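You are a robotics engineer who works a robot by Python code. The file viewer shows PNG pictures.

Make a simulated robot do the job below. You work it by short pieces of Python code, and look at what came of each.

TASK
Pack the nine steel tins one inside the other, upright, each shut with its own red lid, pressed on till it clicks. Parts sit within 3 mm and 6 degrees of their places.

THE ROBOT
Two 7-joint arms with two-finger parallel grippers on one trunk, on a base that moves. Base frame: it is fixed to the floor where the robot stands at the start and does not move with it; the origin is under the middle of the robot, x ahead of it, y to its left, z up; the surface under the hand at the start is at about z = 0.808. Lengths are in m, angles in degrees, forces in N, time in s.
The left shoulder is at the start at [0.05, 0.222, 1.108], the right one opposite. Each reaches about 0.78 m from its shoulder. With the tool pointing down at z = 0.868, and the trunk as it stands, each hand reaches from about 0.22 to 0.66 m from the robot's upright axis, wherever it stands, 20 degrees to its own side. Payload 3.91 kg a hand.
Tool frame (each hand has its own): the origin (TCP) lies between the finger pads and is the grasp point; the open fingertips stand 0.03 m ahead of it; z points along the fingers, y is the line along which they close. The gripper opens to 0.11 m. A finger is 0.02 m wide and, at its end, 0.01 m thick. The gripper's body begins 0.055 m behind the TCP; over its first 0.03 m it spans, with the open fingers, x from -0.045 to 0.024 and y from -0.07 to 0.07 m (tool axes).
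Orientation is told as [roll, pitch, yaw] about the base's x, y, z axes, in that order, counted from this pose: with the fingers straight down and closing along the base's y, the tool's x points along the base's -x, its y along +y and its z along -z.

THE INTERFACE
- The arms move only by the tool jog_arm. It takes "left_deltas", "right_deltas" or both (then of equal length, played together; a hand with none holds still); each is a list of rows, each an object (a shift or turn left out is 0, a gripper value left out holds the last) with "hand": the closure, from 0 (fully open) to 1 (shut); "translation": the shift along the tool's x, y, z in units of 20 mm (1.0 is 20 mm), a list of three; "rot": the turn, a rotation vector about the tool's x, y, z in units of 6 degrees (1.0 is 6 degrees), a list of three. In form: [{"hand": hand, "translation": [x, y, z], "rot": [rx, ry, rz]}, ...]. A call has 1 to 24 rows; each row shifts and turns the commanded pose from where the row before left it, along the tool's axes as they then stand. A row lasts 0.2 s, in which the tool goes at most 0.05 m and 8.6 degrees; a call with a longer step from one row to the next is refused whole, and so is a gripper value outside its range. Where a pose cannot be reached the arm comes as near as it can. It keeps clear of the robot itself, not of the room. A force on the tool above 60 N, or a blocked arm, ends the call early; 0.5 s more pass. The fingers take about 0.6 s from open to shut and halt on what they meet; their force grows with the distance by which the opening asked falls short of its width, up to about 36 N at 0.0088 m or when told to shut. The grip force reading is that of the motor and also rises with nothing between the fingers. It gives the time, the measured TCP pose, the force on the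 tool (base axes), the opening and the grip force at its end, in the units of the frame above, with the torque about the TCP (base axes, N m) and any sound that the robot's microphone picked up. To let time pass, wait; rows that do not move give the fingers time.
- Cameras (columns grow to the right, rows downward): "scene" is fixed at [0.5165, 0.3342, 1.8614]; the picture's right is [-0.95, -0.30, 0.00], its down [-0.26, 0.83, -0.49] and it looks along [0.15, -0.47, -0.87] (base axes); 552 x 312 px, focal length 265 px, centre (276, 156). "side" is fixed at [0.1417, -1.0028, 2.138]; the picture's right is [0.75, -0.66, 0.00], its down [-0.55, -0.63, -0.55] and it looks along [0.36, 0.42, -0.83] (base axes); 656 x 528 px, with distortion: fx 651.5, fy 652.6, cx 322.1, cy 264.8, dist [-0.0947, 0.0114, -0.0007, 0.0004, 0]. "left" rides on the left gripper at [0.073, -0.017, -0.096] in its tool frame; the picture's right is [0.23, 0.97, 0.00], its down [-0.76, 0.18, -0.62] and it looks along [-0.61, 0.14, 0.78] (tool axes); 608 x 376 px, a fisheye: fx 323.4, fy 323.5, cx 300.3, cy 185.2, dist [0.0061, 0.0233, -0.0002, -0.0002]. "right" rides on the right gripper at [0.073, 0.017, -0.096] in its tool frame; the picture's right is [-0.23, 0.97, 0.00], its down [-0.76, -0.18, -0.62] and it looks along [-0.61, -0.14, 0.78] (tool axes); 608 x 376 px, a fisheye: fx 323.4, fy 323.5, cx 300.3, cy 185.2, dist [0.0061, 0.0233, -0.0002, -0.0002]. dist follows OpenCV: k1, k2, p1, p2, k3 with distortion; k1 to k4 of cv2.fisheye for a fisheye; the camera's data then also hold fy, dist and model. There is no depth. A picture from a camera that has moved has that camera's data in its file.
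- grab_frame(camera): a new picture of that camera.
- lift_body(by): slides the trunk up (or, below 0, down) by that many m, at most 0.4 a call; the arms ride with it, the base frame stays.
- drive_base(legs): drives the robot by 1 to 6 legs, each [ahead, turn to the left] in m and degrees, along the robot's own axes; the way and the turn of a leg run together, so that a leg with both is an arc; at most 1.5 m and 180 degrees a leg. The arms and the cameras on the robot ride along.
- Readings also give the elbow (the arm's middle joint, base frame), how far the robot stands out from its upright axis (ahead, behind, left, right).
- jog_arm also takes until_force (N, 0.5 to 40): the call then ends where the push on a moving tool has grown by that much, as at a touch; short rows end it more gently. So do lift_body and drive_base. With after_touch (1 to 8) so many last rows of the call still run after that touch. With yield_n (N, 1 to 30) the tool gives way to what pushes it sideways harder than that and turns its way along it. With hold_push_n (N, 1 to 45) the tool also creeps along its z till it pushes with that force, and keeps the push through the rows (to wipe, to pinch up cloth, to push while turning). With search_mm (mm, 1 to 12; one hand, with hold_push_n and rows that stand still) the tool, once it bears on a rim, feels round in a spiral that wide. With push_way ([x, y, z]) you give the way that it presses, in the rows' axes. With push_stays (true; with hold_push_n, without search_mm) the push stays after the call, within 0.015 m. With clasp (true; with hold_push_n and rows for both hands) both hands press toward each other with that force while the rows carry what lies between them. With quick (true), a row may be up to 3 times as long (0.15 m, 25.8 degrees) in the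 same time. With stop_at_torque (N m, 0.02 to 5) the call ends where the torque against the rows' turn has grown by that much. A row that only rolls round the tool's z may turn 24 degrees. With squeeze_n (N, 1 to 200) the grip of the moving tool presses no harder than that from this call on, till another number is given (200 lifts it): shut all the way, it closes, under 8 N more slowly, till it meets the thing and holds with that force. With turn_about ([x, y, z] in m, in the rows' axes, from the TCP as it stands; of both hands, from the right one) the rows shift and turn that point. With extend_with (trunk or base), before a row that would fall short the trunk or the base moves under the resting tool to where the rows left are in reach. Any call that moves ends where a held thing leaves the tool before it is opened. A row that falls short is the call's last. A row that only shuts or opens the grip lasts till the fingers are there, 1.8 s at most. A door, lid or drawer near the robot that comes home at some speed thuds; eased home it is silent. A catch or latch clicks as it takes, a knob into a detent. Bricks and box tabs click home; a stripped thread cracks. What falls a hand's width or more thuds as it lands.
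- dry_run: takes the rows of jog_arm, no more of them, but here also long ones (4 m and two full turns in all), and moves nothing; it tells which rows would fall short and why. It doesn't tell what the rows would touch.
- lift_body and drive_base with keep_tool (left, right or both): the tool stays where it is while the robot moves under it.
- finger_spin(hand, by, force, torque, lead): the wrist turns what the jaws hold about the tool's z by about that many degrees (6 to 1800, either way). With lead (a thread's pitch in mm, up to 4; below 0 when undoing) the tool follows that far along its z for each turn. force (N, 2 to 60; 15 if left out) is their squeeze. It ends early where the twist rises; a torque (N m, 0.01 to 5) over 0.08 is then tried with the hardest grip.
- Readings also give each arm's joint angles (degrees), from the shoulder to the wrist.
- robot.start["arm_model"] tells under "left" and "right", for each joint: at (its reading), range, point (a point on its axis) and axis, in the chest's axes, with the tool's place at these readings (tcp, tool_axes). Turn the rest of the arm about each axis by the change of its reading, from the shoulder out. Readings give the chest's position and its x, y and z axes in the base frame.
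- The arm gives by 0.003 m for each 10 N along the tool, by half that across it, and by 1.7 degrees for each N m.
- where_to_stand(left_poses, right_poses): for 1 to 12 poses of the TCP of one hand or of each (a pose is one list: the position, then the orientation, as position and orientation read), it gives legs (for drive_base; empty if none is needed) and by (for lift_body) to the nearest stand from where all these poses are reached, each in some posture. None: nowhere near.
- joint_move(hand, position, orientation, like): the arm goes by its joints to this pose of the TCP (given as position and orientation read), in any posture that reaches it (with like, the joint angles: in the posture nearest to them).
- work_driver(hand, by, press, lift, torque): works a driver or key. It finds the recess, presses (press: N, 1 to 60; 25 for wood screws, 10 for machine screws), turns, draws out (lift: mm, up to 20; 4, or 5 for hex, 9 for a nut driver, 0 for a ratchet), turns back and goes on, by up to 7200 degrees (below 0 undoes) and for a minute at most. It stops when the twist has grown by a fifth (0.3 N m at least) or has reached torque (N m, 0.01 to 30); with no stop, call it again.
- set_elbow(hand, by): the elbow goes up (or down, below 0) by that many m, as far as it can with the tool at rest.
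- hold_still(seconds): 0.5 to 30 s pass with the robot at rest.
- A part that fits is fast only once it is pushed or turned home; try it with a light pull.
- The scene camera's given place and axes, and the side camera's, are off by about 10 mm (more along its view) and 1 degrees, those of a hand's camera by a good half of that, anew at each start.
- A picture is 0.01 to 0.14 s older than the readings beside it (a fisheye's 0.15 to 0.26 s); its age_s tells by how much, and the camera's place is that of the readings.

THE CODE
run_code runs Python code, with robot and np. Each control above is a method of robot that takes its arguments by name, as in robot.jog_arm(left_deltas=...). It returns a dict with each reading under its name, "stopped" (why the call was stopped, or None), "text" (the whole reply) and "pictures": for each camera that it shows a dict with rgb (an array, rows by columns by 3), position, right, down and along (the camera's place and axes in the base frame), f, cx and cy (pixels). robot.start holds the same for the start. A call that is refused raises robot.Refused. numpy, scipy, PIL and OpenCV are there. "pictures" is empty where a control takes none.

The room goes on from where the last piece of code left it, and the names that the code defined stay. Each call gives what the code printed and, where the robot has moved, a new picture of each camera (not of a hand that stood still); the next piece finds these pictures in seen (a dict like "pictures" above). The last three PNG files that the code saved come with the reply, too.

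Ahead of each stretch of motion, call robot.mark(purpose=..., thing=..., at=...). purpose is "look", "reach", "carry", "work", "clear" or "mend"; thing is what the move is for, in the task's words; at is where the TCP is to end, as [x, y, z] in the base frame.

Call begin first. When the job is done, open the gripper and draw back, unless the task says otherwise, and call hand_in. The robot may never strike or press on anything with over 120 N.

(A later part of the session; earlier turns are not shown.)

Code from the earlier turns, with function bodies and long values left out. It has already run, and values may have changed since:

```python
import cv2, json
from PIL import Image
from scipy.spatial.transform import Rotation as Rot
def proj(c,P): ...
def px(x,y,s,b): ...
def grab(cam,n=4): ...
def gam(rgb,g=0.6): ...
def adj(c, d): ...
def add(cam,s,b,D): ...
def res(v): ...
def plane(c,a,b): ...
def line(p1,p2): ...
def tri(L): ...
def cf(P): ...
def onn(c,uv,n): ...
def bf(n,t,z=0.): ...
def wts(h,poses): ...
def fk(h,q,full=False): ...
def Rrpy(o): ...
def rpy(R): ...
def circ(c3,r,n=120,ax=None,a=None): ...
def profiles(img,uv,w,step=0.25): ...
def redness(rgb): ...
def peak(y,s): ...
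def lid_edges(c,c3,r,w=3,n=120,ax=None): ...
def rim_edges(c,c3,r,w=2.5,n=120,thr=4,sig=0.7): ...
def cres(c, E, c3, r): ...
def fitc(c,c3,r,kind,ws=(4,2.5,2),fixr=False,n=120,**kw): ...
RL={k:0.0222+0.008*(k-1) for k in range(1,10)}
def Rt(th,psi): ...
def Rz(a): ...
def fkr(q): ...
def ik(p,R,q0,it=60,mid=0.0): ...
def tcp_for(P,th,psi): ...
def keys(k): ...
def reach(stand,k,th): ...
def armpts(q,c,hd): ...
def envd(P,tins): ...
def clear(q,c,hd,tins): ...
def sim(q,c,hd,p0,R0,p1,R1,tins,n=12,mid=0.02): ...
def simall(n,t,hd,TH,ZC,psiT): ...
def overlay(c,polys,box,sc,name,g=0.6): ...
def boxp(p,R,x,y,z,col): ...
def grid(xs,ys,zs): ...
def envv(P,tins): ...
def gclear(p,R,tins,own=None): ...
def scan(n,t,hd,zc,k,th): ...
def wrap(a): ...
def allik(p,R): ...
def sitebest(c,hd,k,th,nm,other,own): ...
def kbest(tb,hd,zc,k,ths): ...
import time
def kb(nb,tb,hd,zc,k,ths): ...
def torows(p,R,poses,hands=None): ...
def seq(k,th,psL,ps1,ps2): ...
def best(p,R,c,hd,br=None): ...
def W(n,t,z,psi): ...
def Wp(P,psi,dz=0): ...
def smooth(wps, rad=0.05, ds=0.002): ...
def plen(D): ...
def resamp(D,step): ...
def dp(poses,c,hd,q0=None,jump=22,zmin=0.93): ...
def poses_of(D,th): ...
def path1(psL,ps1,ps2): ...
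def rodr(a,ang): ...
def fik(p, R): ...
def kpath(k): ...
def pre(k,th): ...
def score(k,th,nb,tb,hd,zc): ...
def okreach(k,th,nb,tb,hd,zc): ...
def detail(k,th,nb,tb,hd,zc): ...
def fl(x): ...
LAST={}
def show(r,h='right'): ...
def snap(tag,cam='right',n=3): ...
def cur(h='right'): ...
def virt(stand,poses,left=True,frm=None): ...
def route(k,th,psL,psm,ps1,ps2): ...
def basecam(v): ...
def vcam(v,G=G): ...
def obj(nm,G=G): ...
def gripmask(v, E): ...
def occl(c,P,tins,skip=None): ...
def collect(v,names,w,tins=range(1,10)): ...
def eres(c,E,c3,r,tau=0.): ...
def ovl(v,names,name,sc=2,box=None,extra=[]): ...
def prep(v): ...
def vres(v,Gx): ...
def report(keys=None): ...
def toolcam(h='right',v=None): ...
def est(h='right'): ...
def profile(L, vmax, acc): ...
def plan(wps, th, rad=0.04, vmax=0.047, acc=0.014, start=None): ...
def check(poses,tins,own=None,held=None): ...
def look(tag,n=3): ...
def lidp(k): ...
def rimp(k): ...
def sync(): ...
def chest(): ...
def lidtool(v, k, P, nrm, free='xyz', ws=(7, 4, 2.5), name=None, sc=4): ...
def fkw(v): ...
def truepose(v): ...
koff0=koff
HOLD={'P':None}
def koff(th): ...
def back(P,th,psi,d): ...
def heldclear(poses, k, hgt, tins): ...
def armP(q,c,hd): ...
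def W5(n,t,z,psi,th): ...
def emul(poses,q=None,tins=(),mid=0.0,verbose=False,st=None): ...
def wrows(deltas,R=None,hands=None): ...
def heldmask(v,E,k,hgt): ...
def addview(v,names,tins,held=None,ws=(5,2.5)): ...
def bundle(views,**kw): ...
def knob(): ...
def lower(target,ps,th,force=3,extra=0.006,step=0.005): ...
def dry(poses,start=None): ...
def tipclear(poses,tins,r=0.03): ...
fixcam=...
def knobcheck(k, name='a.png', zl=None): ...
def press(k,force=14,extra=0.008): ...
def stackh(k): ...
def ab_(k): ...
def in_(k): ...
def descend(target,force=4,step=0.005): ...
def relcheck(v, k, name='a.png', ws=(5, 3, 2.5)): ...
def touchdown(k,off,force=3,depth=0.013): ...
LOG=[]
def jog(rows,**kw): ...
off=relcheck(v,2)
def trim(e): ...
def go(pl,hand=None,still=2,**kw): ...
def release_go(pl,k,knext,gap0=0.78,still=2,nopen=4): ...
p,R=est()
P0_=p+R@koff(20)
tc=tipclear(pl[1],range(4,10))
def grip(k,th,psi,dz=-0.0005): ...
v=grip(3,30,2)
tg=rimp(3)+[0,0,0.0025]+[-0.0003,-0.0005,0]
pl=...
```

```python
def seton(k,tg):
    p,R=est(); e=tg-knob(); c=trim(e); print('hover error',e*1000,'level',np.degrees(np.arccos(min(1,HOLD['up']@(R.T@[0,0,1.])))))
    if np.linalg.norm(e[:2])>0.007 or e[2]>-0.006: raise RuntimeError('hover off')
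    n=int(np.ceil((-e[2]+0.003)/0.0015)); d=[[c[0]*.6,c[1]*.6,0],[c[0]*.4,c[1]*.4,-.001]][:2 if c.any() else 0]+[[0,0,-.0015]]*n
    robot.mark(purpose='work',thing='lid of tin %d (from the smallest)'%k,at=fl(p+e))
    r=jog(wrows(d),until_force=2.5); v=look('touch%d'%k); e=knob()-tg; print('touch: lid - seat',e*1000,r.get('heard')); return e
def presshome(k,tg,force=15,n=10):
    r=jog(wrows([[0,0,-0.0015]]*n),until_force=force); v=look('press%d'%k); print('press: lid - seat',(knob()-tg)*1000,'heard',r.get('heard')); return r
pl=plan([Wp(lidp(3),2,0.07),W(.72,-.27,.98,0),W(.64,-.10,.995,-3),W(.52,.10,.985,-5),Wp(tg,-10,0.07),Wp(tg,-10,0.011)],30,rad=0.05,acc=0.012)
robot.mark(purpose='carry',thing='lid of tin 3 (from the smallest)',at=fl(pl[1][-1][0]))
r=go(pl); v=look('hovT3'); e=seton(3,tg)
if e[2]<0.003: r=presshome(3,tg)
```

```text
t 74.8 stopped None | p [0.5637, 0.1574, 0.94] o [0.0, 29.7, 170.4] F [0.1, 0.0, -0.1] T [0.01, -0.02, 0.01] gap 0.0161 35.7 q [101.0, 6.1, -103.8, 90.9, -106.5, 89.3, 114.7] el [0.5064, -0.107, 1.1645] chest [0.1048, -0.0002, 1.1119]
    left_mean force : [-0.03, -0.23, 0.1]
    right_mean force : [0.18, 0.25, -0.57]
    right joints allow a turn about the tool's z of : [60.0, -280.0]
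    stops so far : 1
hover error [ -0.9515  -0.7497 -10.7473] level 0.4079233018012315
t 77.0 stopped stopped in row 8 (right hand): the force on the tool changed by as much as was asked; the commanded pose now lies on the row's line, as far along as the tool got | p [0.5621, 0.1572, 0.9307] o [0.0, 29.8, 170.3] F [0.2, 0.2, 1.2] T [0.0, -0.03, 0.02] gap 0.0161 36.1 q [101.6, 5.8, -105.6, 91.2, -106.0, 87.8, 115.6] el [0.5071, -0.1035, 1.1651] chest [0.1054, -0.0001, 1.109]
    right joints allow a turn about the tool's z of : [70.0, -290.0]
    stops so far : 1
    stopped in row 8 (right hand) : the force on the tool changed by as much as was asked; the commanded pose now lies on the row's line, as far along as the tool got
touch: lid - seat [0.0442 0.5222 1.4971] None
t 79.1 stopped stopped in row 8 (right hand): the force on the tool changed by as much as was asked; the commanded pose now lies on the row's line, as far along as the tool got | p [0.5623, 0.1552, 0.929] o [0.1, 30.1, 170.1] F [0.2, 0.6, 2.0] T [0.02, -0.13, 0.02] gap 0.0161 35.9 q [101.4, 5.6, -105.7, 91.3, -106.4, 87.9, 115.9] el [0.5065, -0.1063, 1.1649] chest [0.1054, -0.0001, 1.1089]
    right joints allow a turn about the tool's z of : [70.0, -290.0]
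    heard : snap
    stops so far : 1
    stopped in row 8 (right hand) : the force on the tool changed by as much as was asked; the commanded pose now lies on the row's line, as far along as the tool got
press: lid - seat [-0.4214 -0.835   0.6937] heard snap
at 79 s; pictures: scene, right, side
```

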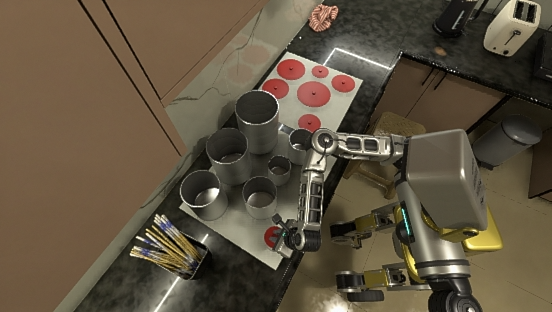

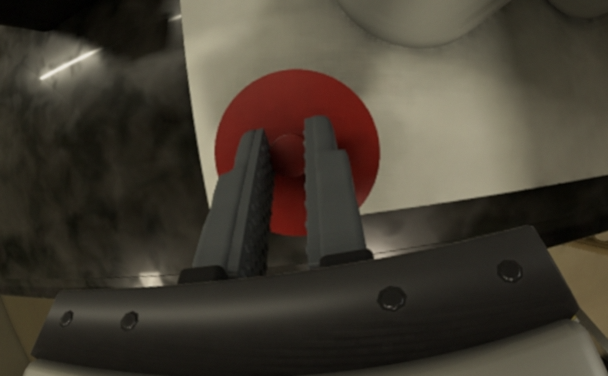

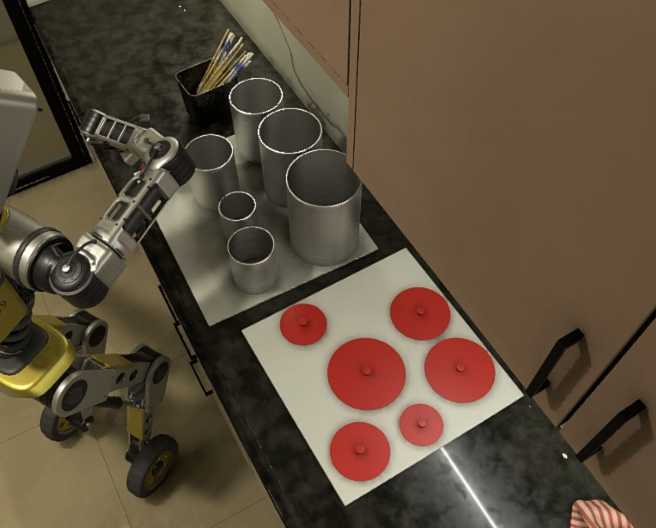

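```python
k=3; ab=ab_(k); inn=in_(k); K=knob(); z=ab[2]+0.015
cands={'round':lambda ps:[Wp(np.r_[K[:2],z-0.06],-10),W(.505,.16,z,-15),W(.55,.04,z,ps),Wp(ab,ps,0.016),Wp(ab,ps)],
 'over':lambda ps:[Wp(np.r_[K[:2],1.082],-10),W(.60,.10,1.082,ps),Wp(ab,ps,0.06),Wp(ab,ps)]}
for nm,f in cands.items():
  for ps in (-20,-10,0):
    pl=plan(f(ps),30,rad=0.04,acc=0.011,vmax=0.04); full=pl[1]+[tcp_for((ab+inn)/2,30,ps),tcp_for(inn,30,ps)]
    print(nm,ps,len(pl[1]),check(full,range(k+1,10),k+1),heldclear(pl[1],k,stackh(k),range(k+2,10)),heldclear(pl[1][:-2],k,stackh(k),[k+1]),emul(full,tins=range(k+1,10)),dry(full))
```

```text
round -20 14 (0.029, 'T6', 15) (0.033, 6, 4) (0.022, 4, 9) (array([ 103.,   55., -108.,  118., -116.,   87.,  104.]), (0.114, 'T6', 15), (11, 'j6', 7), 55, np.float64(0.0)) every row is in reach
round -10 14 (0.037, 'T6', 15) (0.033, 6, 4) (0.022, 4, 9) (array([ 102.,   59., -107.,  120., -118.,   82.,   94.]), (0.119, 'T5', 15), (12, 'j6', 6), 59, np.float64(0.0)) every row is in reach
round 0 14 (0.028, 'T5', 15) (0.033, 6, 4) (0.022, 4, 9) (array([ 101.,   63., -105.,  122., -119.,   77.,   83.]), (0.114, 'T5', 15), (13, 'j4', 9), 63, np.float64(0.0)) every row is in reach
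over -20 15 (0.029, 'T6', 16) (0.021, 6, 10) (0.04, 4, 12) (array([ 103.,   55., -108.,  118., -116.,   87.,  104.]), (0.114, 'T6', 16), (10, 'j6', 8), 55, np.float64(0.0)) every row is in reach
over -10 15 (0.037, 'T6', 16) (0.021, 6, 10) (0.04, 4, 12) (array([ 102.,   59., -107.,  120., -118.,   82.,   94.]), (0.119, 'T5', 16), (13, 'j6', 5), 59, np.float64(0.0)) every row is in reach
over 0 16 (0.028, 'T5', 17) (0.021, 6, 11) (0.038, 4, 13) (array([ 101.,   63., -105.,  122., -119.,   78.,   83.]), (0.114, 'T5', 17), (14, 'j6', 5), 63, np.float64(0.0)) every row is in reach
at 79 s; pictures: scene, side
```

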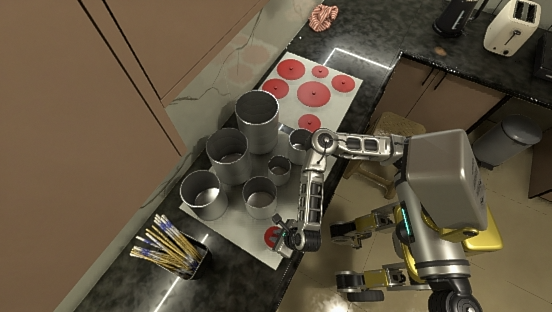

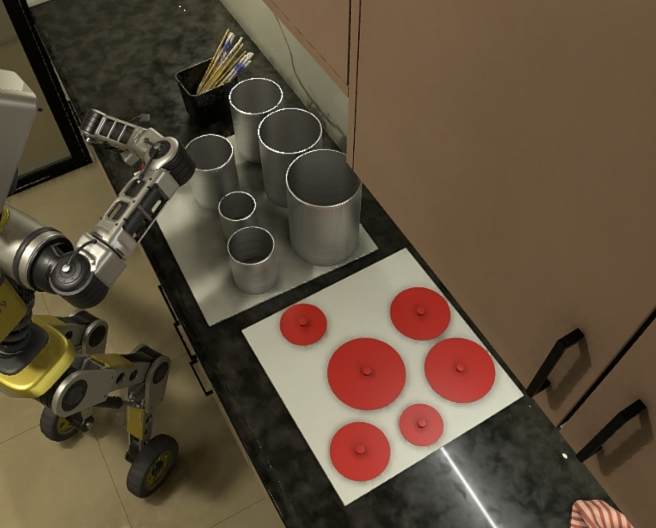

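```python
HOLD['up']=est()[1].T@[0,0,1.]
def bottom(k): p,R=est(); return p+R@(HOLD['P']-HOLD['up']*stackh(k))
pl=plan(cands['round'](-10),30,rad=0.04,acc=0.011,vmax=0.04)
robot.mark(purpose='carry',thing='tin 3, shut, with the smaller ones inside',at=fl(tcp_for(inn,30,-10)[0]))
r=go(pl); v=look('abT4'); print('top err',(knob()-ab)*1000,'bottom',(bottom(3)-rimp(4))*1000)
def stackview(k,name='b.png'):
    p,R=est(); up=R@HOLD['up']; K=knob(); out=[]
    for nm in ('side','scene'):
        c=fixcam(nm,grab(nm,5)); pl_=[(circ(*obj('T%d'%(k+1))),(0,255,0)),(circ(K,RL[k],ax=up),(0,255,255)),(circ(bottom(k),RL[k]-0.0015,ax=up),(255,255,0))]
        uv=proj(c,np.vstack([circ(rimp(k+1),RL[k+1]+0.012),circ(K,RL[k]+0.01)])); m=(uv.max(0)+uv.min(0))/2; h=int(np.ptp(uv,axis=0).max()/2)+1; b=(max(0,int(m[0])-h),max(0,int(m[1])-h),int(m[0])+h,int(m[1])+h)
        out.append(cv2.resize(overlay(c,pl_,b,max(1,int(round(700/(2*h)))),None),(700,700)))
    Image.fromarray(np.hstack(out)).save(name)
stackview(3); v['E']={}; ovl(v,['T4','T5','T6','T8','T9'],'a.png',2);
```

```text
t 82.3 stopped None | p [0.6283, -0.1098, 1.0463] o [0.1, 29.5, 169.8] F [-0.3, -0.6, -2.0] T [0.0, 0.03, -0.03] gap 0.0161 36.1 q [116.9, 58.1, -101.3, 117.1, -101.8, 92.4, 86.0] el [0.4567, -0.3686, 1.1843] chest [0.1056, -0.0001, 1.1093]
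    left_mean force : [0.19, 0.15, 0.0]
    right_mean force : [0.13, -0.05, -1.54]
    right joints allow a turn about the tool's z of : [80.0, -260.0]
    stops so far : 1
top err [-3.0903 -0.2531 -1.827 ] bottom [-4.1258 -0.0493  6.1793]
at 82 s; pictures: scene, right, side, b.png, a.png
```

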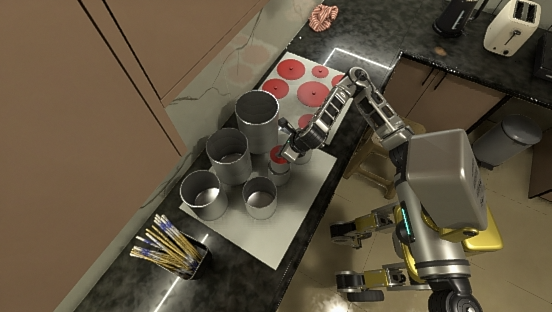

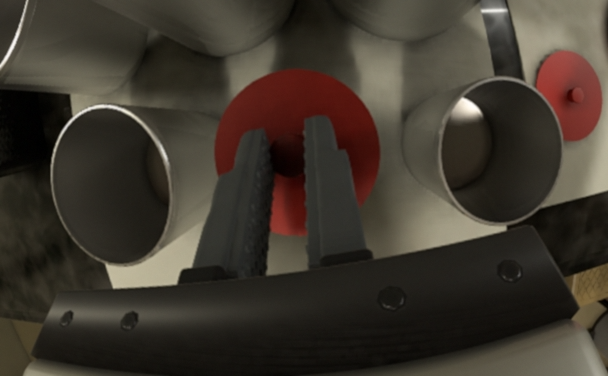

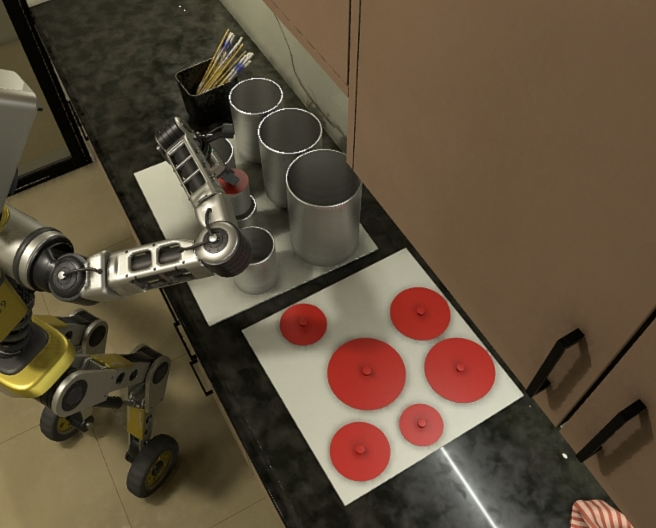

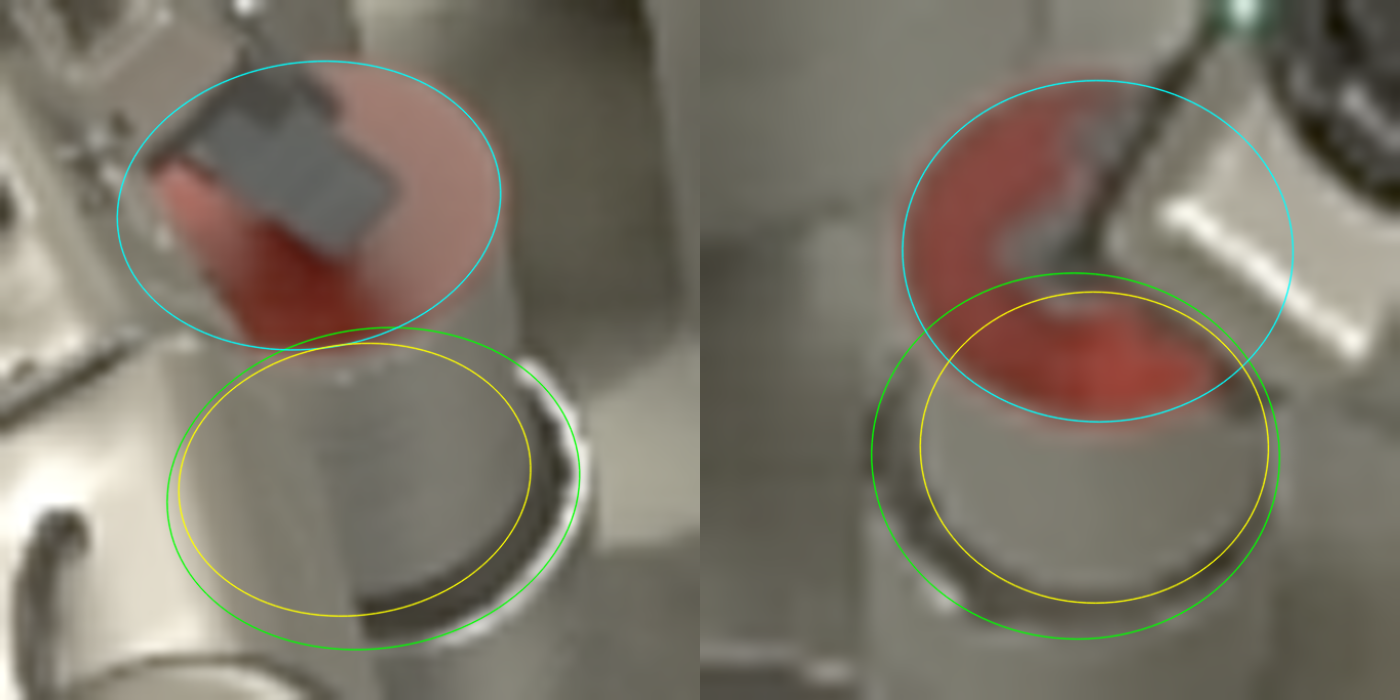

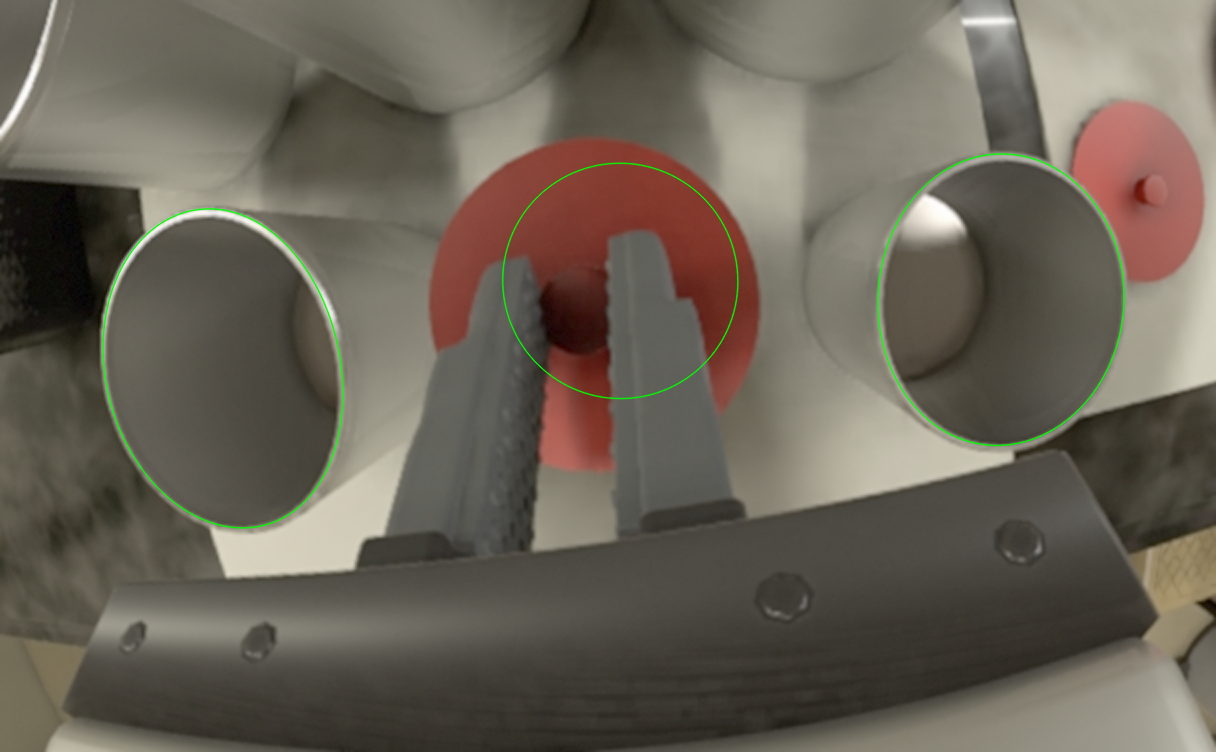

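```python
addview(v,['T5','T6','L5'],range(4,10),(3,stackh(3)))
def descend(k,target,force=4,step=0.005,lev=0.65):
    p,R=est(); K=knob(); e=target-K; c=trim(e); up=R@HOLD['up']; rv=np.cross(up,[0,0,1.]); rv=rv*lev if np.linalg.norm(rv)>np.radians(0.3) else rv*0
    n=min(int(np.ceil(-e[2]/step)),20); poses=[]
    for i in range(n+2):
        f=min(1,(i+1)/2); R1=Rot.from_rotvec(rv*f).as_matrix()@R; dz=0 if i==0 else (-0.002 if i==1 else -0.002+(e[2]+0.002)*(i-1)/n)
        poses.append((K+np.r_[c*f,dz]-R1@HOLD['P'],R1))
    if not c.any() and not rv.any(): poses=poses[1:]
    return jog(torows(p,R,poses)+[{'translation':[0,0,0]}]*2,until_force=force)
ab=ab_(3); inn=in_(3)
r=descend(3,inn+[0,0,0.006]); v=look('lowT4'); print((knob()-inn)*1000,'bottom-top',(bottom(3)-knob())*1000); off=relcheck(v,3)
```

```text
abT4 {'T5': 72, 'T6': 89, 'L5': 85} [ 0.  -0.5  0.3  0.4 -1.   0.8] 0.16
T5 [ 583.31 -242.93] [0.38 0.3 ]
T6 [667.07  35.69] [0.43 0.36]
L5 [ 583.17 -421.06] [0.39 0.31]
t 87.5 stopped None | p [0.6322, -0.1098, 0.9384] o [-0.4, 29.9, 169.7] F [-0.1, -0.1, -1.8] T [0.01, 0.02, -0.03] gap 0.0161 35.9 q [105.6, 58.8, -110.0, 120.0, -116.6, 80.9, 94.2] el [0.4647, -0.3702, 1.1474] chest [0.106, -0.0014, 1.1116]
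    left_mean force : [-0.05, 0.18, 0.32]
    right_mean force : [0.29, 0.0, -1.71]
    right joints allow a turn about the tool's z of : [80.0, -270.0]
    stops so far : 1
[1.635  0.6237 5.214 ] bottom-top [ -0.2776   0.6525 -87.1413]
rim pts 71 rim shift [-0.6 -0.  -0.8] lid slip [-0.1  0.3  0.8] 44 lid - rim [  2.2   0.6 -13.1]
at 88 s; pictures: scene, right, side, a.png
```

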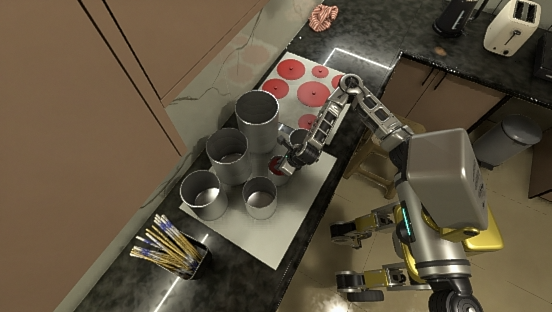

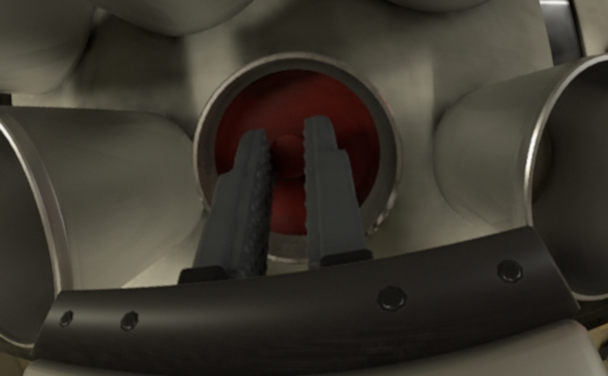

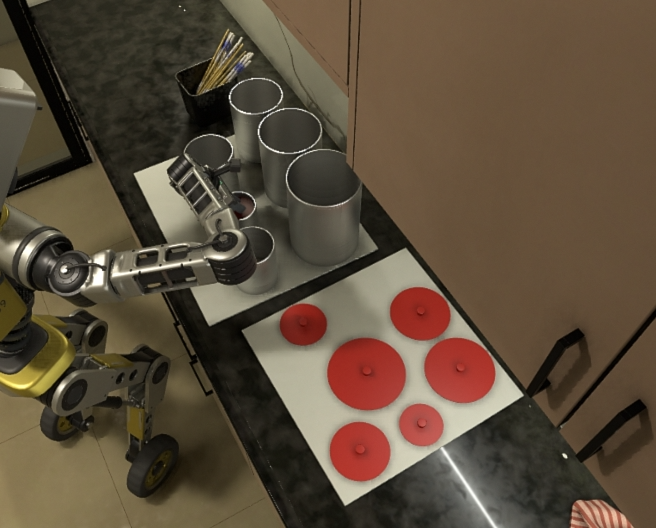

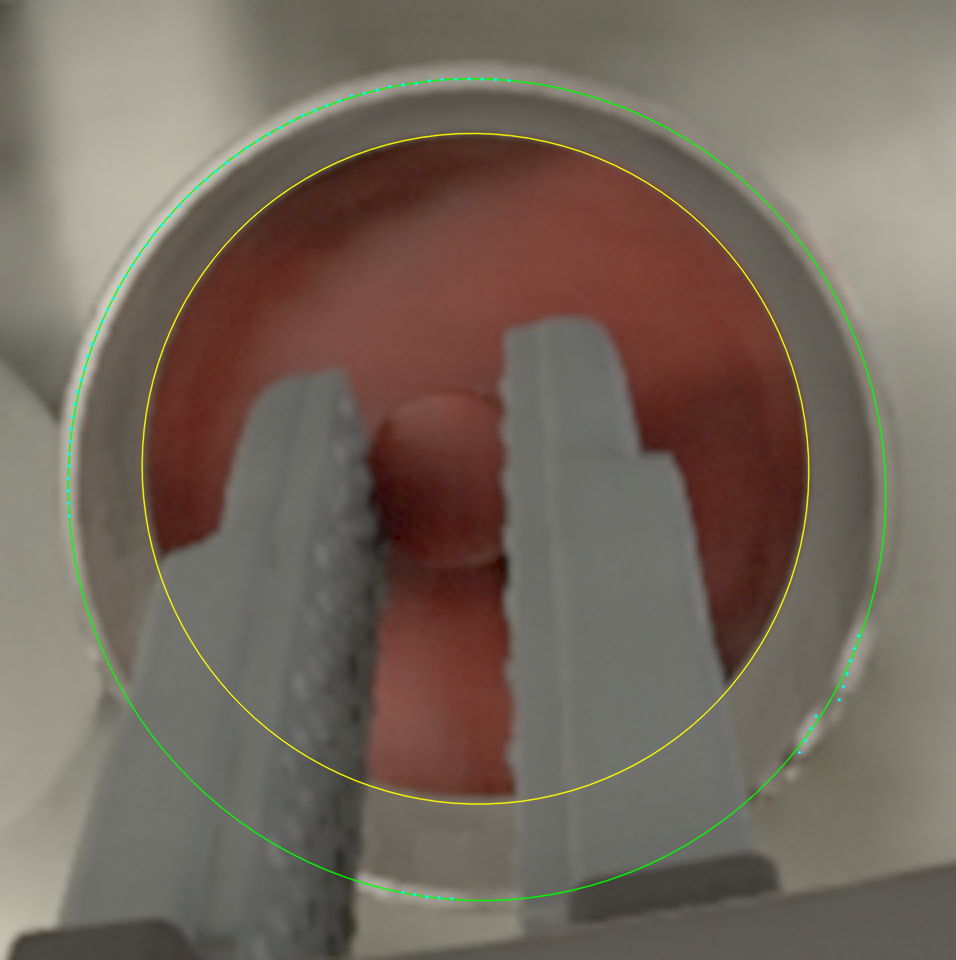

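```python
def touchdown(k,off,force=3,depth=0.012):
    b=off[:2]+(bottom(k)-knob())[:2]; c=trim(-b); print('bottom off',b*1000,'shift',c*1000)
    d=([[c[0],c[1],0]] if c.any() else [])+[[0,0,-0.0015]]*int(depth/0.0015)
    r=jog(wrows(d),until_force=force); v=look('in%d'%k); print('knob - target',(knob()-in_(k))*1000,'bottom-top',(bottom(k)-knob())*1000); return relcheck(v,k)
off=touchdown(3,off)
```

```text
bottom off [1.9276 1.2498] shift [-1.1725 -0.7602]
t 89.3 stopped stopped in row 7 (right hand): the force on the tool changed by as much as was asked; the commanded pose now lies on the row's line, as far along as the tool got | p [0.6317, -0.1091, 0.9335] o [-0.2, 30.0, 169.8] F [-0.6, -0.6, -0.3] T [-0.07, -0.06, -0.01] gap 0.0161 35.8 q [104.8, 58.8, -110.2, 120.2, -117.6, 80.7, 94.7] el [0.4621, -0.3694, 1.1485] chest [0.1059, -0.0014, 1.1116]
    right joints allow a turn about the tool's z of : [80.0, -270.0]
    stops so far : 1
    stopped in row 7 (right hand) : the force on the tool changed by as much as was asked; the commanded pose now lies on the row's line, as far along as the tool got
knob - target [1.665  0.6601 0.4433] bottom-top [ -0.1501   0.4011 -87.1431]
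rim pts 67 rim shift [0.3 0.2 0. ] lid slip [-0.   0.2  1. ] 23 lid - rim [  1.3   0.5 -18.7]
at 89 s; pictures: scene, right, side, a.png
```

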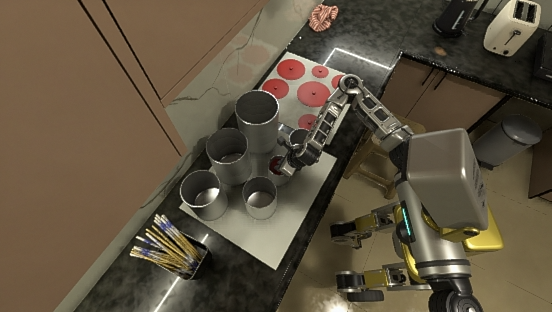

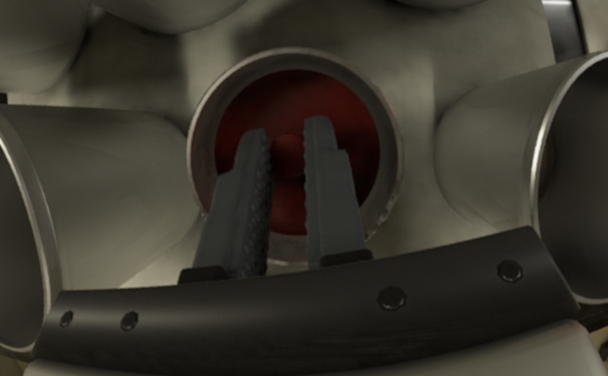

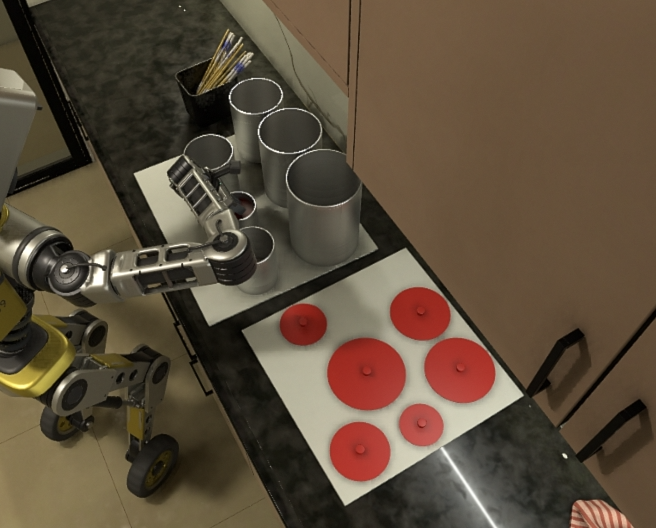

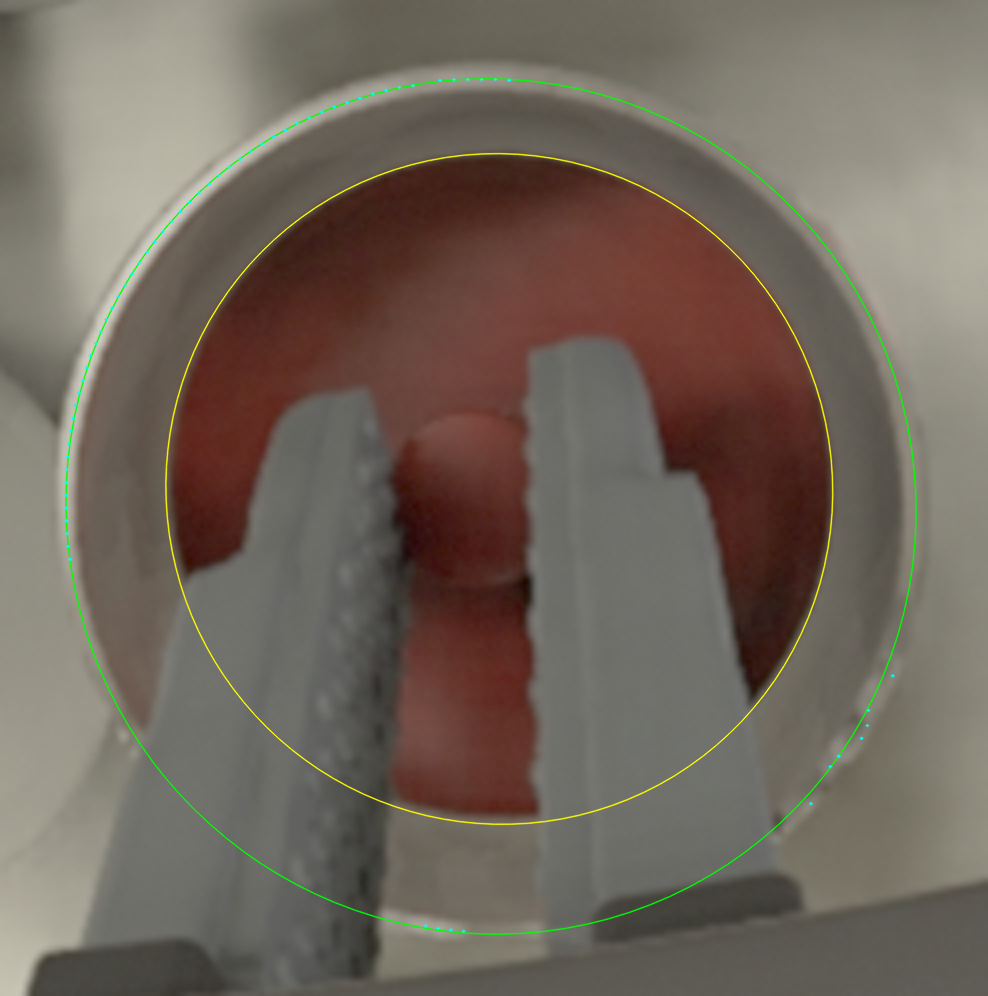

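```python
HOLD['P']=None; sync()
for k in range(4,10): print(k,cf(lidp(k)).round(3),cf(rimp(k)).round(3))
def cyc(k,th,psL,psm,ps1,ps2,ps0=None,th0=None):
    # waypoint lists: reach (from inside tin k), lid carry, set carry
    L=lidp(k); Lc=cf(L); T=rimp(k)+[0,0,.0025]; Tc=cf(T); ps0=ps1 if ps0 is None else ps0; th0=th0 or th; zt=T[2]+0.035
    if k==4: zt=0.975; mid=[(.67,-.12,zt),(.70,-.32,zt-.01),(.75,-.56,.91)]
    elif k==5: mid=[(.64,-.22,zt)]
    elif k==6: mid=[(.65,.02,zt),(.66,-.20,.96),(.64,-.52,.90)]
    elif k==7: mid=[(.69,.17,zt+.02),(.65,-.06,1.0),(.71,-.28,.95),(.87,-.39,.90)]
    elif k==8: mid=[(.70,.03,zt+.02),(.66,-.14,1.04),(.72,-.32,.96),(.87,-.53,.90)]
    else: mid=[(.74,-.26,zt),(.73,-.42,.93)]
    M=[W5(*m,psm if i<len(mid)-1 or len(mid)==1 else psL,th) for i,m in enumerate(mid)]
    a=[np.r_[T[:2],zt+.01,ps0,th0]]+M+[Wp(L,psL,0.05),Wp(L,psL,0.0)]
    b=[Wp(L,psL,0.06)]+M[::-1]+[np.r_[T[:2],zt+.02,ps1],Wp(T,ps1)]
    c=[] if k==9 else [np.r_[T[:2],ab_(k)[2]+.012,ps1],Wp(ab_(k),ps2,0.012),Wp(in_(k),ps2)]
    return a,b,c
def simk(k,stand,q,start,th,*ps,**kw):
    st=(bf(stand[0],stand[1],stand[3]),stand[2]); o=[]; ps_=start
    for i,w in enumerate(cyc(k,th,*ps,**kw)):
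        if not w: continue
        pl=plan(w,th,rad=0.04,acc=0.03,start=ps_); ps_=pl[1][-1]; q,cl,mm,q2,em=emul(pl[1],q,range(k,10),st=st)
        o.append((cl[0],cl[1],mm[0],mm[1],int(em*1000),check(pl[1],range(k+1,10),k+1)[:2]))
    return q,ps_,o
q=np.array(LAST['r']['right_joint angles']); s0=est()
for stand,th in [((.104,.022,19.4,1.11),44),((.104,.022,19.4,1.08),42),((.10,-.16,25,1.11),30),((.10,-.16,35,1.11),30)]:
    print(stand); q1,s1,o=simk(4,stand,q,s0,th,-48,-15,-5,-25,ps0=-10,th0=30); print('  4',q1,o)
    q1,s1,o=simk(5,stand,q1,s1,25,-25,-20,-25,15,ps0=-25,th0=th); print('  5',q1,o)
```

```text
4 [ 0.762 -0.625  0.82 ] [0.648 0.025 0.919]
5 [ 0.659 -0.289  0.82 ] [ 0.621 -0.115  0.945]
6 [ 0.62 -0.61  0.82] [0.645 0.175 0.97 ]
7 [ 0.911 -0.397  0.82 ] [0.826 0.275 0.996]
8 [ 0.908 -0.56   0.82 ] [0.833 0.095 1.022]
9 [ 0.723 -0.466  0.82 ] [ 0.822 -0.098  1.047]
(0.104, 0.022, 19.4, 1.11)
  4 [ 100.   85. -105.  143. -137.   96.  101.] [(0.127, 'counter', 0, 'j3', 0, (0.039, 'counter')), (0.115, 'T5', 9, 'j4', 0, (0.039, 'T5')), (0.123, 'T5', 1, 'j4', 0, (0.035, 'T5'))]
  5 [ 105.   37. -102.   98. -101.   76.   68.] [(0.083, 'T5', 1, 'j4', 0, (0.047, 'counter')), (0.102, 'T5', 13, 'j4', 0, (0.076, 'counter')), (0.137, 'T6', 0, 'j6', 0, (0.045, 'T6'))]
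(0.104, 0.022, 19.4, 1.08)
  4 [ 117.   85. -113.  142. -127.   98.   97.] [(0.132, 'counter', 8, 'j3', 0, (0.04, 'counter')), (0.119, 'T5', 12, 'j4', 0, (0.041, 'T5')), (0.124, 'T5', 2, 'j4', 0, (0.036, 'T5'))]
  5 [ 114.   35. -107.   97.  -94.   74.   67.] [(0.083, 'T5', 3, 'j4', 0, (0.047, 'counter')), (0.102, 'T5', 9, 'j6', 0, (0.076, 'counter')), (0.137, 'T6', 0, 'j6', 0, (0.045, 'T6'))]
(0.1, -0.16, 25, 1.11)
  4 [ 110.   53. -110.  120. -109.   93.  116.] [(0.145, 'T5', 22, 'j4', 0, (0.046, 'counter')), (0.139, 'T5', 22, 'j4', 0, (0.05, 'T5')), (0.134, 'T5', 10, 'j6', 0, (0.043, 'T5'))]
  5 [ 101.    9. -101.   58.  -97.   75.   61.] [(0.083, 'T5', 16, 'j6', 0, (0.047, 'counter')), (0.102, 'T5', 16, 'j6', 0, (0.076, 'counter')), (0.137, 'T6', 5, 'j6', 0, (0.045, 'T6'))]
(0.1, -0.16, 35, 1.11)
  4 [ 114.   69. -114.  129. -111.   98.  118.] [(0.144, 'T5', 16, 'j4', 0, (0.046, 'counter')), (0.138, 'T5', 16, 'j4', 0, (0.05, 'T5')), (0.134, 'T5', 4, 'j6', 0, (0.043, 'T5'))]
  5 [ 105.   26. -106.   74.  -98.   76.   70.] [(0.083, 'T5', 9, 'j6', 0, (0.047, 'counter')), (0.102, 'T5', 8, 'j6', 0, (0.076, 'counter')), (0.137, 'T6', 0, 'j6', 0, (0.045, 'T6'))]
at 89 s; pictures: none, as the robot has not moved
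```

```python
def startq(k,stand,th,ps):
    # posture in the present family at the start of step k (hand inside tin k)
    c=bf(stand[0],stand[1],stand[3]); Rb=Rz(stand[2]); s=tcp_for(in_(k-1),th,ps); q,e=ik(Rb.T@(s[0]-c),Rb.T@s[1],np.array([104,45,-108,100,-110,80,80.]),it=40); return q,s
PAR={4:[(30,-45,-15,-5,-20),(38,-45,-15,-5,-20)],5:[(30,-25,-15,-15,15),(38,-25,-15,-15,15)],6:[(38,-50,-5,20,20),(44,-50,-5,20,20)],7:[(40,-30,-5,20,10),(45,-30,-5,20,10)],8:[(42,-40,-10,10,-5),(45,-40,-10,10,-5)],9:[(35,-35,-15,-5,0)]}
def evalk(k,stand):
    b=None
    for par in PAR[k]:
        q,s=startq(k,stand,par[0],par[3]); q,_,o=simk(k,stand,q,s,*par); m=min(x[2] for x in o); e=max(x[4] for x in o); j=min(o,key=lambda x:x[2])[3]; cl=min(x[0] for x in o)
        x=(m-e,par[0],j,round(cl,2)); b=x if b is None or x>b else b
    return b
t0=time.time()
for tb in (-0.12,-0.17):
    for zc in (1.17,1.235):
        for hd,ks in [(25,[4,5]),(35,[4,5,8,9]),(45,[4,5,6,8,9]),(55,[6,7,8,9]),(65,[6,7])]:
            print(tb,zc,hd,{k:evalk(k,(0.10,tb,hd,zc)) for k in ks})
print(time.time()-t0)
```

```text
-0.12 1.17 25 {4: (8, 38, 'j3', 0.13), 5: (10, 30, 'j4', 0.08)}
-0.12 1.17 35 {4: (8, 30, 'j4', 0.13), 5: (3, 30, 'j6', 0.08), 8: (0, 45, 'j3', 0.05), 9: (8, 35, 'j2', 0.14)}
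-0.12 1.17 45 {4: (-1, 30, 'j6', 0.13), 5: (-1, 30, 'j4', 0.08), 6: (-33, 44, 'j2', 0.09), 8: (0, 42, 'j2', 0.04), 9: (0, 35, 'j2', 0.14)}
-0.12 1.17 55 {6: (-29, 44, 'j2', 0.08), 7: (-9, 40, 'j2', 0.05), 8: (-48, 42, 'j2', 0.04), 9: (-59, 35, 'j2', 0.08)}
-0.12 1.17 65 {6: (-76, 44, 'j2', 0.08), 7: (-53, 40, 'j2', 0.05)}
-0.12 1.235 25 {4: (0, 38, 'j3', 0.13), 5: (11, 30, 'j4', 0.08)}
-0.12 1.235 35 {4: (3, 30, 'j3', 0.13), 5: (0, 30, 'j3', 0.08), 8: (-30, 45, 'j3', 0.05), 9: (7, 35, 'j3', 0.14)}
-0.12 1.235 45 {4: (1, 30, 'j4', 0.13), 5: (0, 30, 'j4', 0.08), 6: (0, 38, 'j2', 0.07), 8: (-14, 45, 'j1', 0.05), 9: (0, 35, 'j2', 0.14)}
-0.12 1.235 55 {6: (-21, 38, 'j2', 0.07), 7: (-1, 40, 'j2', 0.05), 8: (-59, 45, 'j2', 0.05), 9: (-2, 35, 'j2', 0.14)}
-0.12 1.235 65 {6: (-107, 44, 'j2', 0.08), 7: (-19, 40, 'j2', 0.05)}
-0.17 1.17 25 {4: (12, 30, 'j3', 0.13), 5: (13, 30, 'j4', 0.08)}
-0.17 1.17 35 {4: (11, 30, 'j6', 0.13), 5: (6, 30, 'j4', 0.08), 8: (0, 45, 'j3', 0.05), 9: (15, 35, 'j3', 0.14)}
-0.17 1.17 45 {4: (4, 30, 'j2', 0.13), 5: (0, 30, 'j6', 0.08), 6: (-39, 38, 'j2', 0.09), 8: (2, 42, 'j4', 0.04), 9: (0, 35, 'j2', 0.14)}
-0.17 1.17 55 {6: (-23, 38, 'j2', 0.08), 7: (-9, 45, 'j2', 0.07), 8: (-8, 42, 'j2', 0.04), 9: (-2, 35, 'j2', 0.13)}
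-0.17 1.17 65 {6: (-52, 44, 'j2', 0.08), 7: (-31, 45, 'j2', 0.06)}
-0.17 1.235 25 {4: (0, 38, 'j3', 0.13), 5: (15, 30, 'j4', 0.08)}
-0.17 1.235 35 {4: (3, 30, 'j3', 0.13), 5: (7, 30, 'j3', 0.08), 8: (0, 45, 'j3', 0.05), 9: (1, 35, 'j3', 0.13)}
-0.17 1.235 45 {4: (7, 30, 'j2', 0.13), 5: (0, 30, 'j3', 0.08), 6: (-21, 44, 'j2', 0.08), 8: (0, 45, 'j3', 0.05), 9: (0, 35, 'j2', 0.14)}
-0.17 1.235 55 {6: (-12, 38, 'j2', 0.07), 7: (0, 45, 'j2', 0.06), 8: (-13, 45, 'j2', 0.05), 9: (0, 35, 'j2', 0.13)}
-0.17 1.235 65 {6: (-80, 38, 'j2', 0.07), 7: (-17, 45, 'j2', 0.06)}
67.45590734481812
at 89 s; pictures: none, as the robot has not moved
```

```python
import itertools
def evalp(k,stand,par,q=None,s=None,**kw):
    if q is None: q,s=startq(k,stand,par[0],par[3])
    q,s,o=simk(k,stand,q,s,*par,**kw); return min(x[2] for x in o)-max(x[4] for x in o),[(x[2],x[3]) for x in o],min(x[0] for x in o),min(x[5] for x in o),q
t0=time.time(); q=np.array(LAST['r']['right_joint angles']); here=(.104,.022,19.4,1.11)
for par in [(42,-48,-45,-25,-55),(44,-48,-45,-25,-55),(44,-48,-50,-25,-70),(44,-48,-35,-20,-45),(44,-48,-15,0,45)]:
    print(4,par,evalp(4,here,par,q,s0,ps0=-10,th0=30))
for zc in (1.11,1.19):
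    for par in [(25,-25,-25,-30,15),(35,-40,-40,-45,15),(35,-25,-25,-35,30),(40,-50,-50,-50,10)]:
        print(5,zc,par,evalp(5,(.104,.022,19.4,zc),par))
for hd in (24,29):
  for zc in (1.15,1.2):
    for par in [(44,-55,-35,15,20),(44,-55,0,25,20)]: print(6,hd,zc,par,evalp(6,(.104,.022,hd,zc),par))
    for par in [(45,-35,-30,20,10),(45,-35,0,20,10)]: print(7,hd,zc,par,evalp(7,(.104,.022,hd,zc),par))
print(time.time()-t0)
```

```text
4 (42, -48, -45, -25, -55) (0, [(0, 'j3'), (6, 'j6'), (0, 'j6')], 0.119, (0.031, 'T6'), array([ 124.,   64., -131.,  130., -115.,  104.,  136.]))
4 (44, -48, -45, -25, -55) (0, [(0, 'j3'), (5, 'j6'), (0, 'j6')], 0.117, (0.031, 'T6'), array([ 124.,   62., -133.,  130., -115.,  104.,  138.]))
4 (44, -48, -50, -25, -70) (0, [(0, 'j3'), (3, 'j6'), (0, 'j6')], 0.117, (0.031, 'T6'), array([ 128.,   53., -139.,  122., -102.,  102.,  150.]))
4 (44, -48, -35, -20, -45) (0, [(0, 'j3'), (11, 'j6'), (0, 'j6')], 0.118, (0.035, 'T5'), array([ 119.,   70., -126.,  135., -124.,  104.,  127.]))
4 (44, -48, -15, 0, 45) (0, [(0, 'j3'), (9, 'j4'), (12, 'j4')], 0.114, (0.034, 'T5'), array([ 108.,  114., -107.,  127.,  -86.,   51.,  -14.]))
5 1.11 (25, -25, -25, -30, 15) (0, [(12, 'j6'), (11, 'j6'), (0, 'j6')], 0.083, (0.045, 'T6'), array([ 108.,   36., -105.,   98., -100.,   74.,   68.]))
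5 1.11 (35, -40, -40, -45, 15) (0, [(5, 'j6'), (5, 'j6'), (0, 'j6')], 0.053, (0.035, 'T6'), array([ 115.,   37., -116.,  107., -109.,   65.,   81.]))
5 1.11 (35, -25, -25, -35, 30) (0, [(8, 'j4'), (8, 'j4'), (0, 'j6')], 0.079, (0.035, 'T6'), array([ 110.,   44., -109.,  108., -109.,   61.,   61.]))
5 1.11 (40, -50, -50, -50, 10) (0, [(1, 'j6'), (1, 'j6'), (0, 'j6')], 0.029, (0.031, 'T6'), array([ 118.,   34., -120.,  110., -115.,   66.,   93.]))
5 1.19 (25, -25, -25, -30, 15) (7, [(13, 'j3'), (13, 'j4'), (7, 'j6')], 0.083, (0.045, 'T6'), array([  98.,   36., -106.,   99., -110.,   69.,   73.]))
5 1.19 (35, -40, -40, -45, 15) (1, [(9, 'j3'), (10, 'j4'), (1, 'j6')], 0.053, (0.035, 'T6'), array([  97.,   38., -109.,  106., -125.,   67.,   84.]))
5 1.19 (35, -25, -25, -35, 30) (5, [(6, 'j3'), (7, 'j4'), (5, 'j6')], 0.079, (0.035, 'T6'), array([  96.,   44., -108.,  107., -122.,   57.,   66.]))
5 1.19 (40, -50, -50, -50, 10) (0, [(9, 'j3'), (10, 'j4'), (0, 'j6')], 0.029, (0.031, 'T6'), array([ 100.,   35., -115.,  109., -131.,   68.,   96.]))
6 24 1.15 (44, -55, -35, 15, 20) (6, [(6, 'j4'), (6, 'j4'), (26, 'j4')], 0.083, (0.022, 'T8'), array([  97.,   25., -107.,   56., -107.,   48.,   46.]))
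6 24 1.15 (44, -55, 0, 25, 20) (3, [(3, 'j4'), (3, 'j4'), (25, 'j4')], 0.084, (0.022, 'T8'), array([  97.,   25., -107.,   56., -107.,   47.,   47.]))
7 24 1.15 (45, -35, -30, 20, 10) (0, [(1, 'j3'), (0, 'j3'), (25, 'j4')], 0.064, (0.017, 'T8'), array([ 113.,   54., -120.,   87., -114.,   50.,   60.]))
7 24 1.15 (45, -35, 0, 20, 10) (0, [(0, 'j3'), (0, 'j3'), (25, 'j3')], 0.064, (0.017, 'T8'), array([ 114.,   54., -121.,   87., -114.,   50.,   60.]))
6 24 1.2 (44, -55, -35, 15, 20) (8, [(8, 'j4'), (8, 'j4'), (26, 'j4')], 0.083, (0.022, 'T8'), array([  92.,   24., -108.,   54., -111.,   43.,   50.]))
6 24 1.2 (44, -55, 0, 25, 20) (4, [(4, 'j4'), (4, 'j4'), (25, 'j4')], 0.084, (0.022, 'T8'), array([  93.,   24., -110.,   54., -110.,   42.,   50.]))
7 24 1.2 (45, -35, -30, 20, 10) (0, [(4, 'j3'), (0, 'j3'), (23, 'j3')], 0.064, (0.017, 'T8'), array([ 108.,   53., -123.,   87., -120.,   45.,   66.]))
7 24 1.2 (45, -35, 0, 20, 10) (0, [(0, 'j3'), (0, 'j3'), (21, 'j3')], 0.064, (0.017, 'T8'), array([ 110.,   52., -126.,   87., -120.,   44.,   67.]))
6 29 1.15 (44, -55, -35, 15, 20) (1, [(1, 'j2'), (1, 'j2'), (21, 'j4')], 0.083, (0.022, 'T8'), array([  99.,   35., -108.,   64., -111.,   49.,   51.]))
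6 29 1.15 (44, -55, 0, 25, 20) (0, [(0, 'j2'), (0, 'j2'), (20, 'j4')], 0.084, (0.022, 'T8'), array([  91.,   36.,  -93.,   64., -119.,   55.,   48.]))
7 29 1.15 (45, -35, -30, 20, 10) (0, [(0, 'j3'), (0, 'j3'), (28, 'j3')], 0.064, (0.017, 'T8'), array([ 114.,   64., -119.,   92., -118.,   54.,   59.]))
7 29 1.15 (45, -35, 0, 20, 10) (0, [(0, 'j3'), (0, 'j3'), (30, 'j3')], 0.064, (0.017, 'T8'), array([ 112.,   64., -116.,   92., -118.,   54.,   59.]))
6 29 1.2 (44, -55, -35, 15, 20) (5, [(5, 'j4'), (5, 'j4'), (21, 'j4')], 0.083, (0.022, 'T8'), array([  94.,   34., -111.,   63., -114.,   44.,   56.]))
6 29 1.2 (44, -55, 0, 25, 20) (0, [(0, 'j2'), (1, 'j2'), (20, 'j4')], 0.084, (0.022, 'T8'), array([  95.,   33., -112.,   63., -114.,   43.,   56.]))
7 29 1.2 (45, -35, -30, 20, 10) (0, [(5, 'j3'), (0, 'j3'), (23, 'j3')], 0.064, (0.017, 'T8'), array([ 110.,   62., -124.,   92., -123.,   47.,   66.]))
7 29 1.2 (45, -35, 0, 20, 10) (0, [(0, 'j3'), (0, 'j3'), (24, 'j3')], 0.064, (0.017, 'T8'), array([ 109.,   63., -122.,   92., -124.,   48.,   66.]))
14.70123028755188
at 89 s; pictures: none, as the robot has not moved
```

```python
p,R=est(); P0_=p+R@koff(30)
pl=plan([W5(*cf(P0_)[:2],.98,-10,30),W5(.67,-.12,.98,-15,33),W5(.70,-.32,.955,-25,38),W5(.745,-.56,.90,-45,43),Wp(lidp(4),-48,0.05),Wp(lidp(4),-48,0.022)],43,rad=0.04,acc=0.014)
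tc=tipclear(pl[1],range(5,10)); full=pl[1]+[tcp_for(lidp(4),43,-48)]; print(len(pl[1]),check(full,range(5,10)),tc,emul(full,tins=range(4,10)),dry(full))
if tc[0]>0.015:
    r=release_go(pl,3,4,nopen=3); v=look('preL4'); print('err',(est()[0]-pl[1][-1][0])*1000)
    addview(v,['L4','L6','L8','L9'],range(4,10)); knobcheck(3,'b.png')
```

```text
19 (0.04, 'counter', 19) (0.028, 5, 6) (array([ 109.,   93., -147.,   38.,  -70.,   24.,   15.]), (0.13, 'counter', 19), (0, 'j3', 19), 118, np.float64(0.0001)) every row is in reach
t 94.2 stopped None | p [0.6051, -0.7644, 0.8754] o [0.2, 43.1, 132.4] F [1.0, -0.9, -0.1] T [0.0, 0.03, 0.01] gap 0.0361 0.0 q [130.7, 99.3, -142.9, 39.5, -95.7, 35.2, 16.5] el [0.3072, -0.4771, 1.0778] chest [0.1058, -0.0013, 1.1114]
    left_mean force : [0.17, 0.12, -0.4]
    right_mean force : [0.01, 0.12, -0.27]
    right joints allow a turn about the tool's z of : [160.0, -190.0]
    stops so far : 1
err [-0.4867 -3.2415  2.0291]
preL4 {'L4': 57, 'L8': 120, 'L9': 10} [ 0.4  0.1 -0.4  0.4 -1.   1.4] 0.19
L4 [ 614.48 -770.92] [0.49 0.44]
L6 [ 478.58 -726.54] [0.46 0.42]
L8 [ 770.09 -738.3 ] [0.5  0.45]
L9 [ 609.06 -607.1 ] [0.4  0.36]
at 94 s; pictures: scene, right, side, b.png
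```

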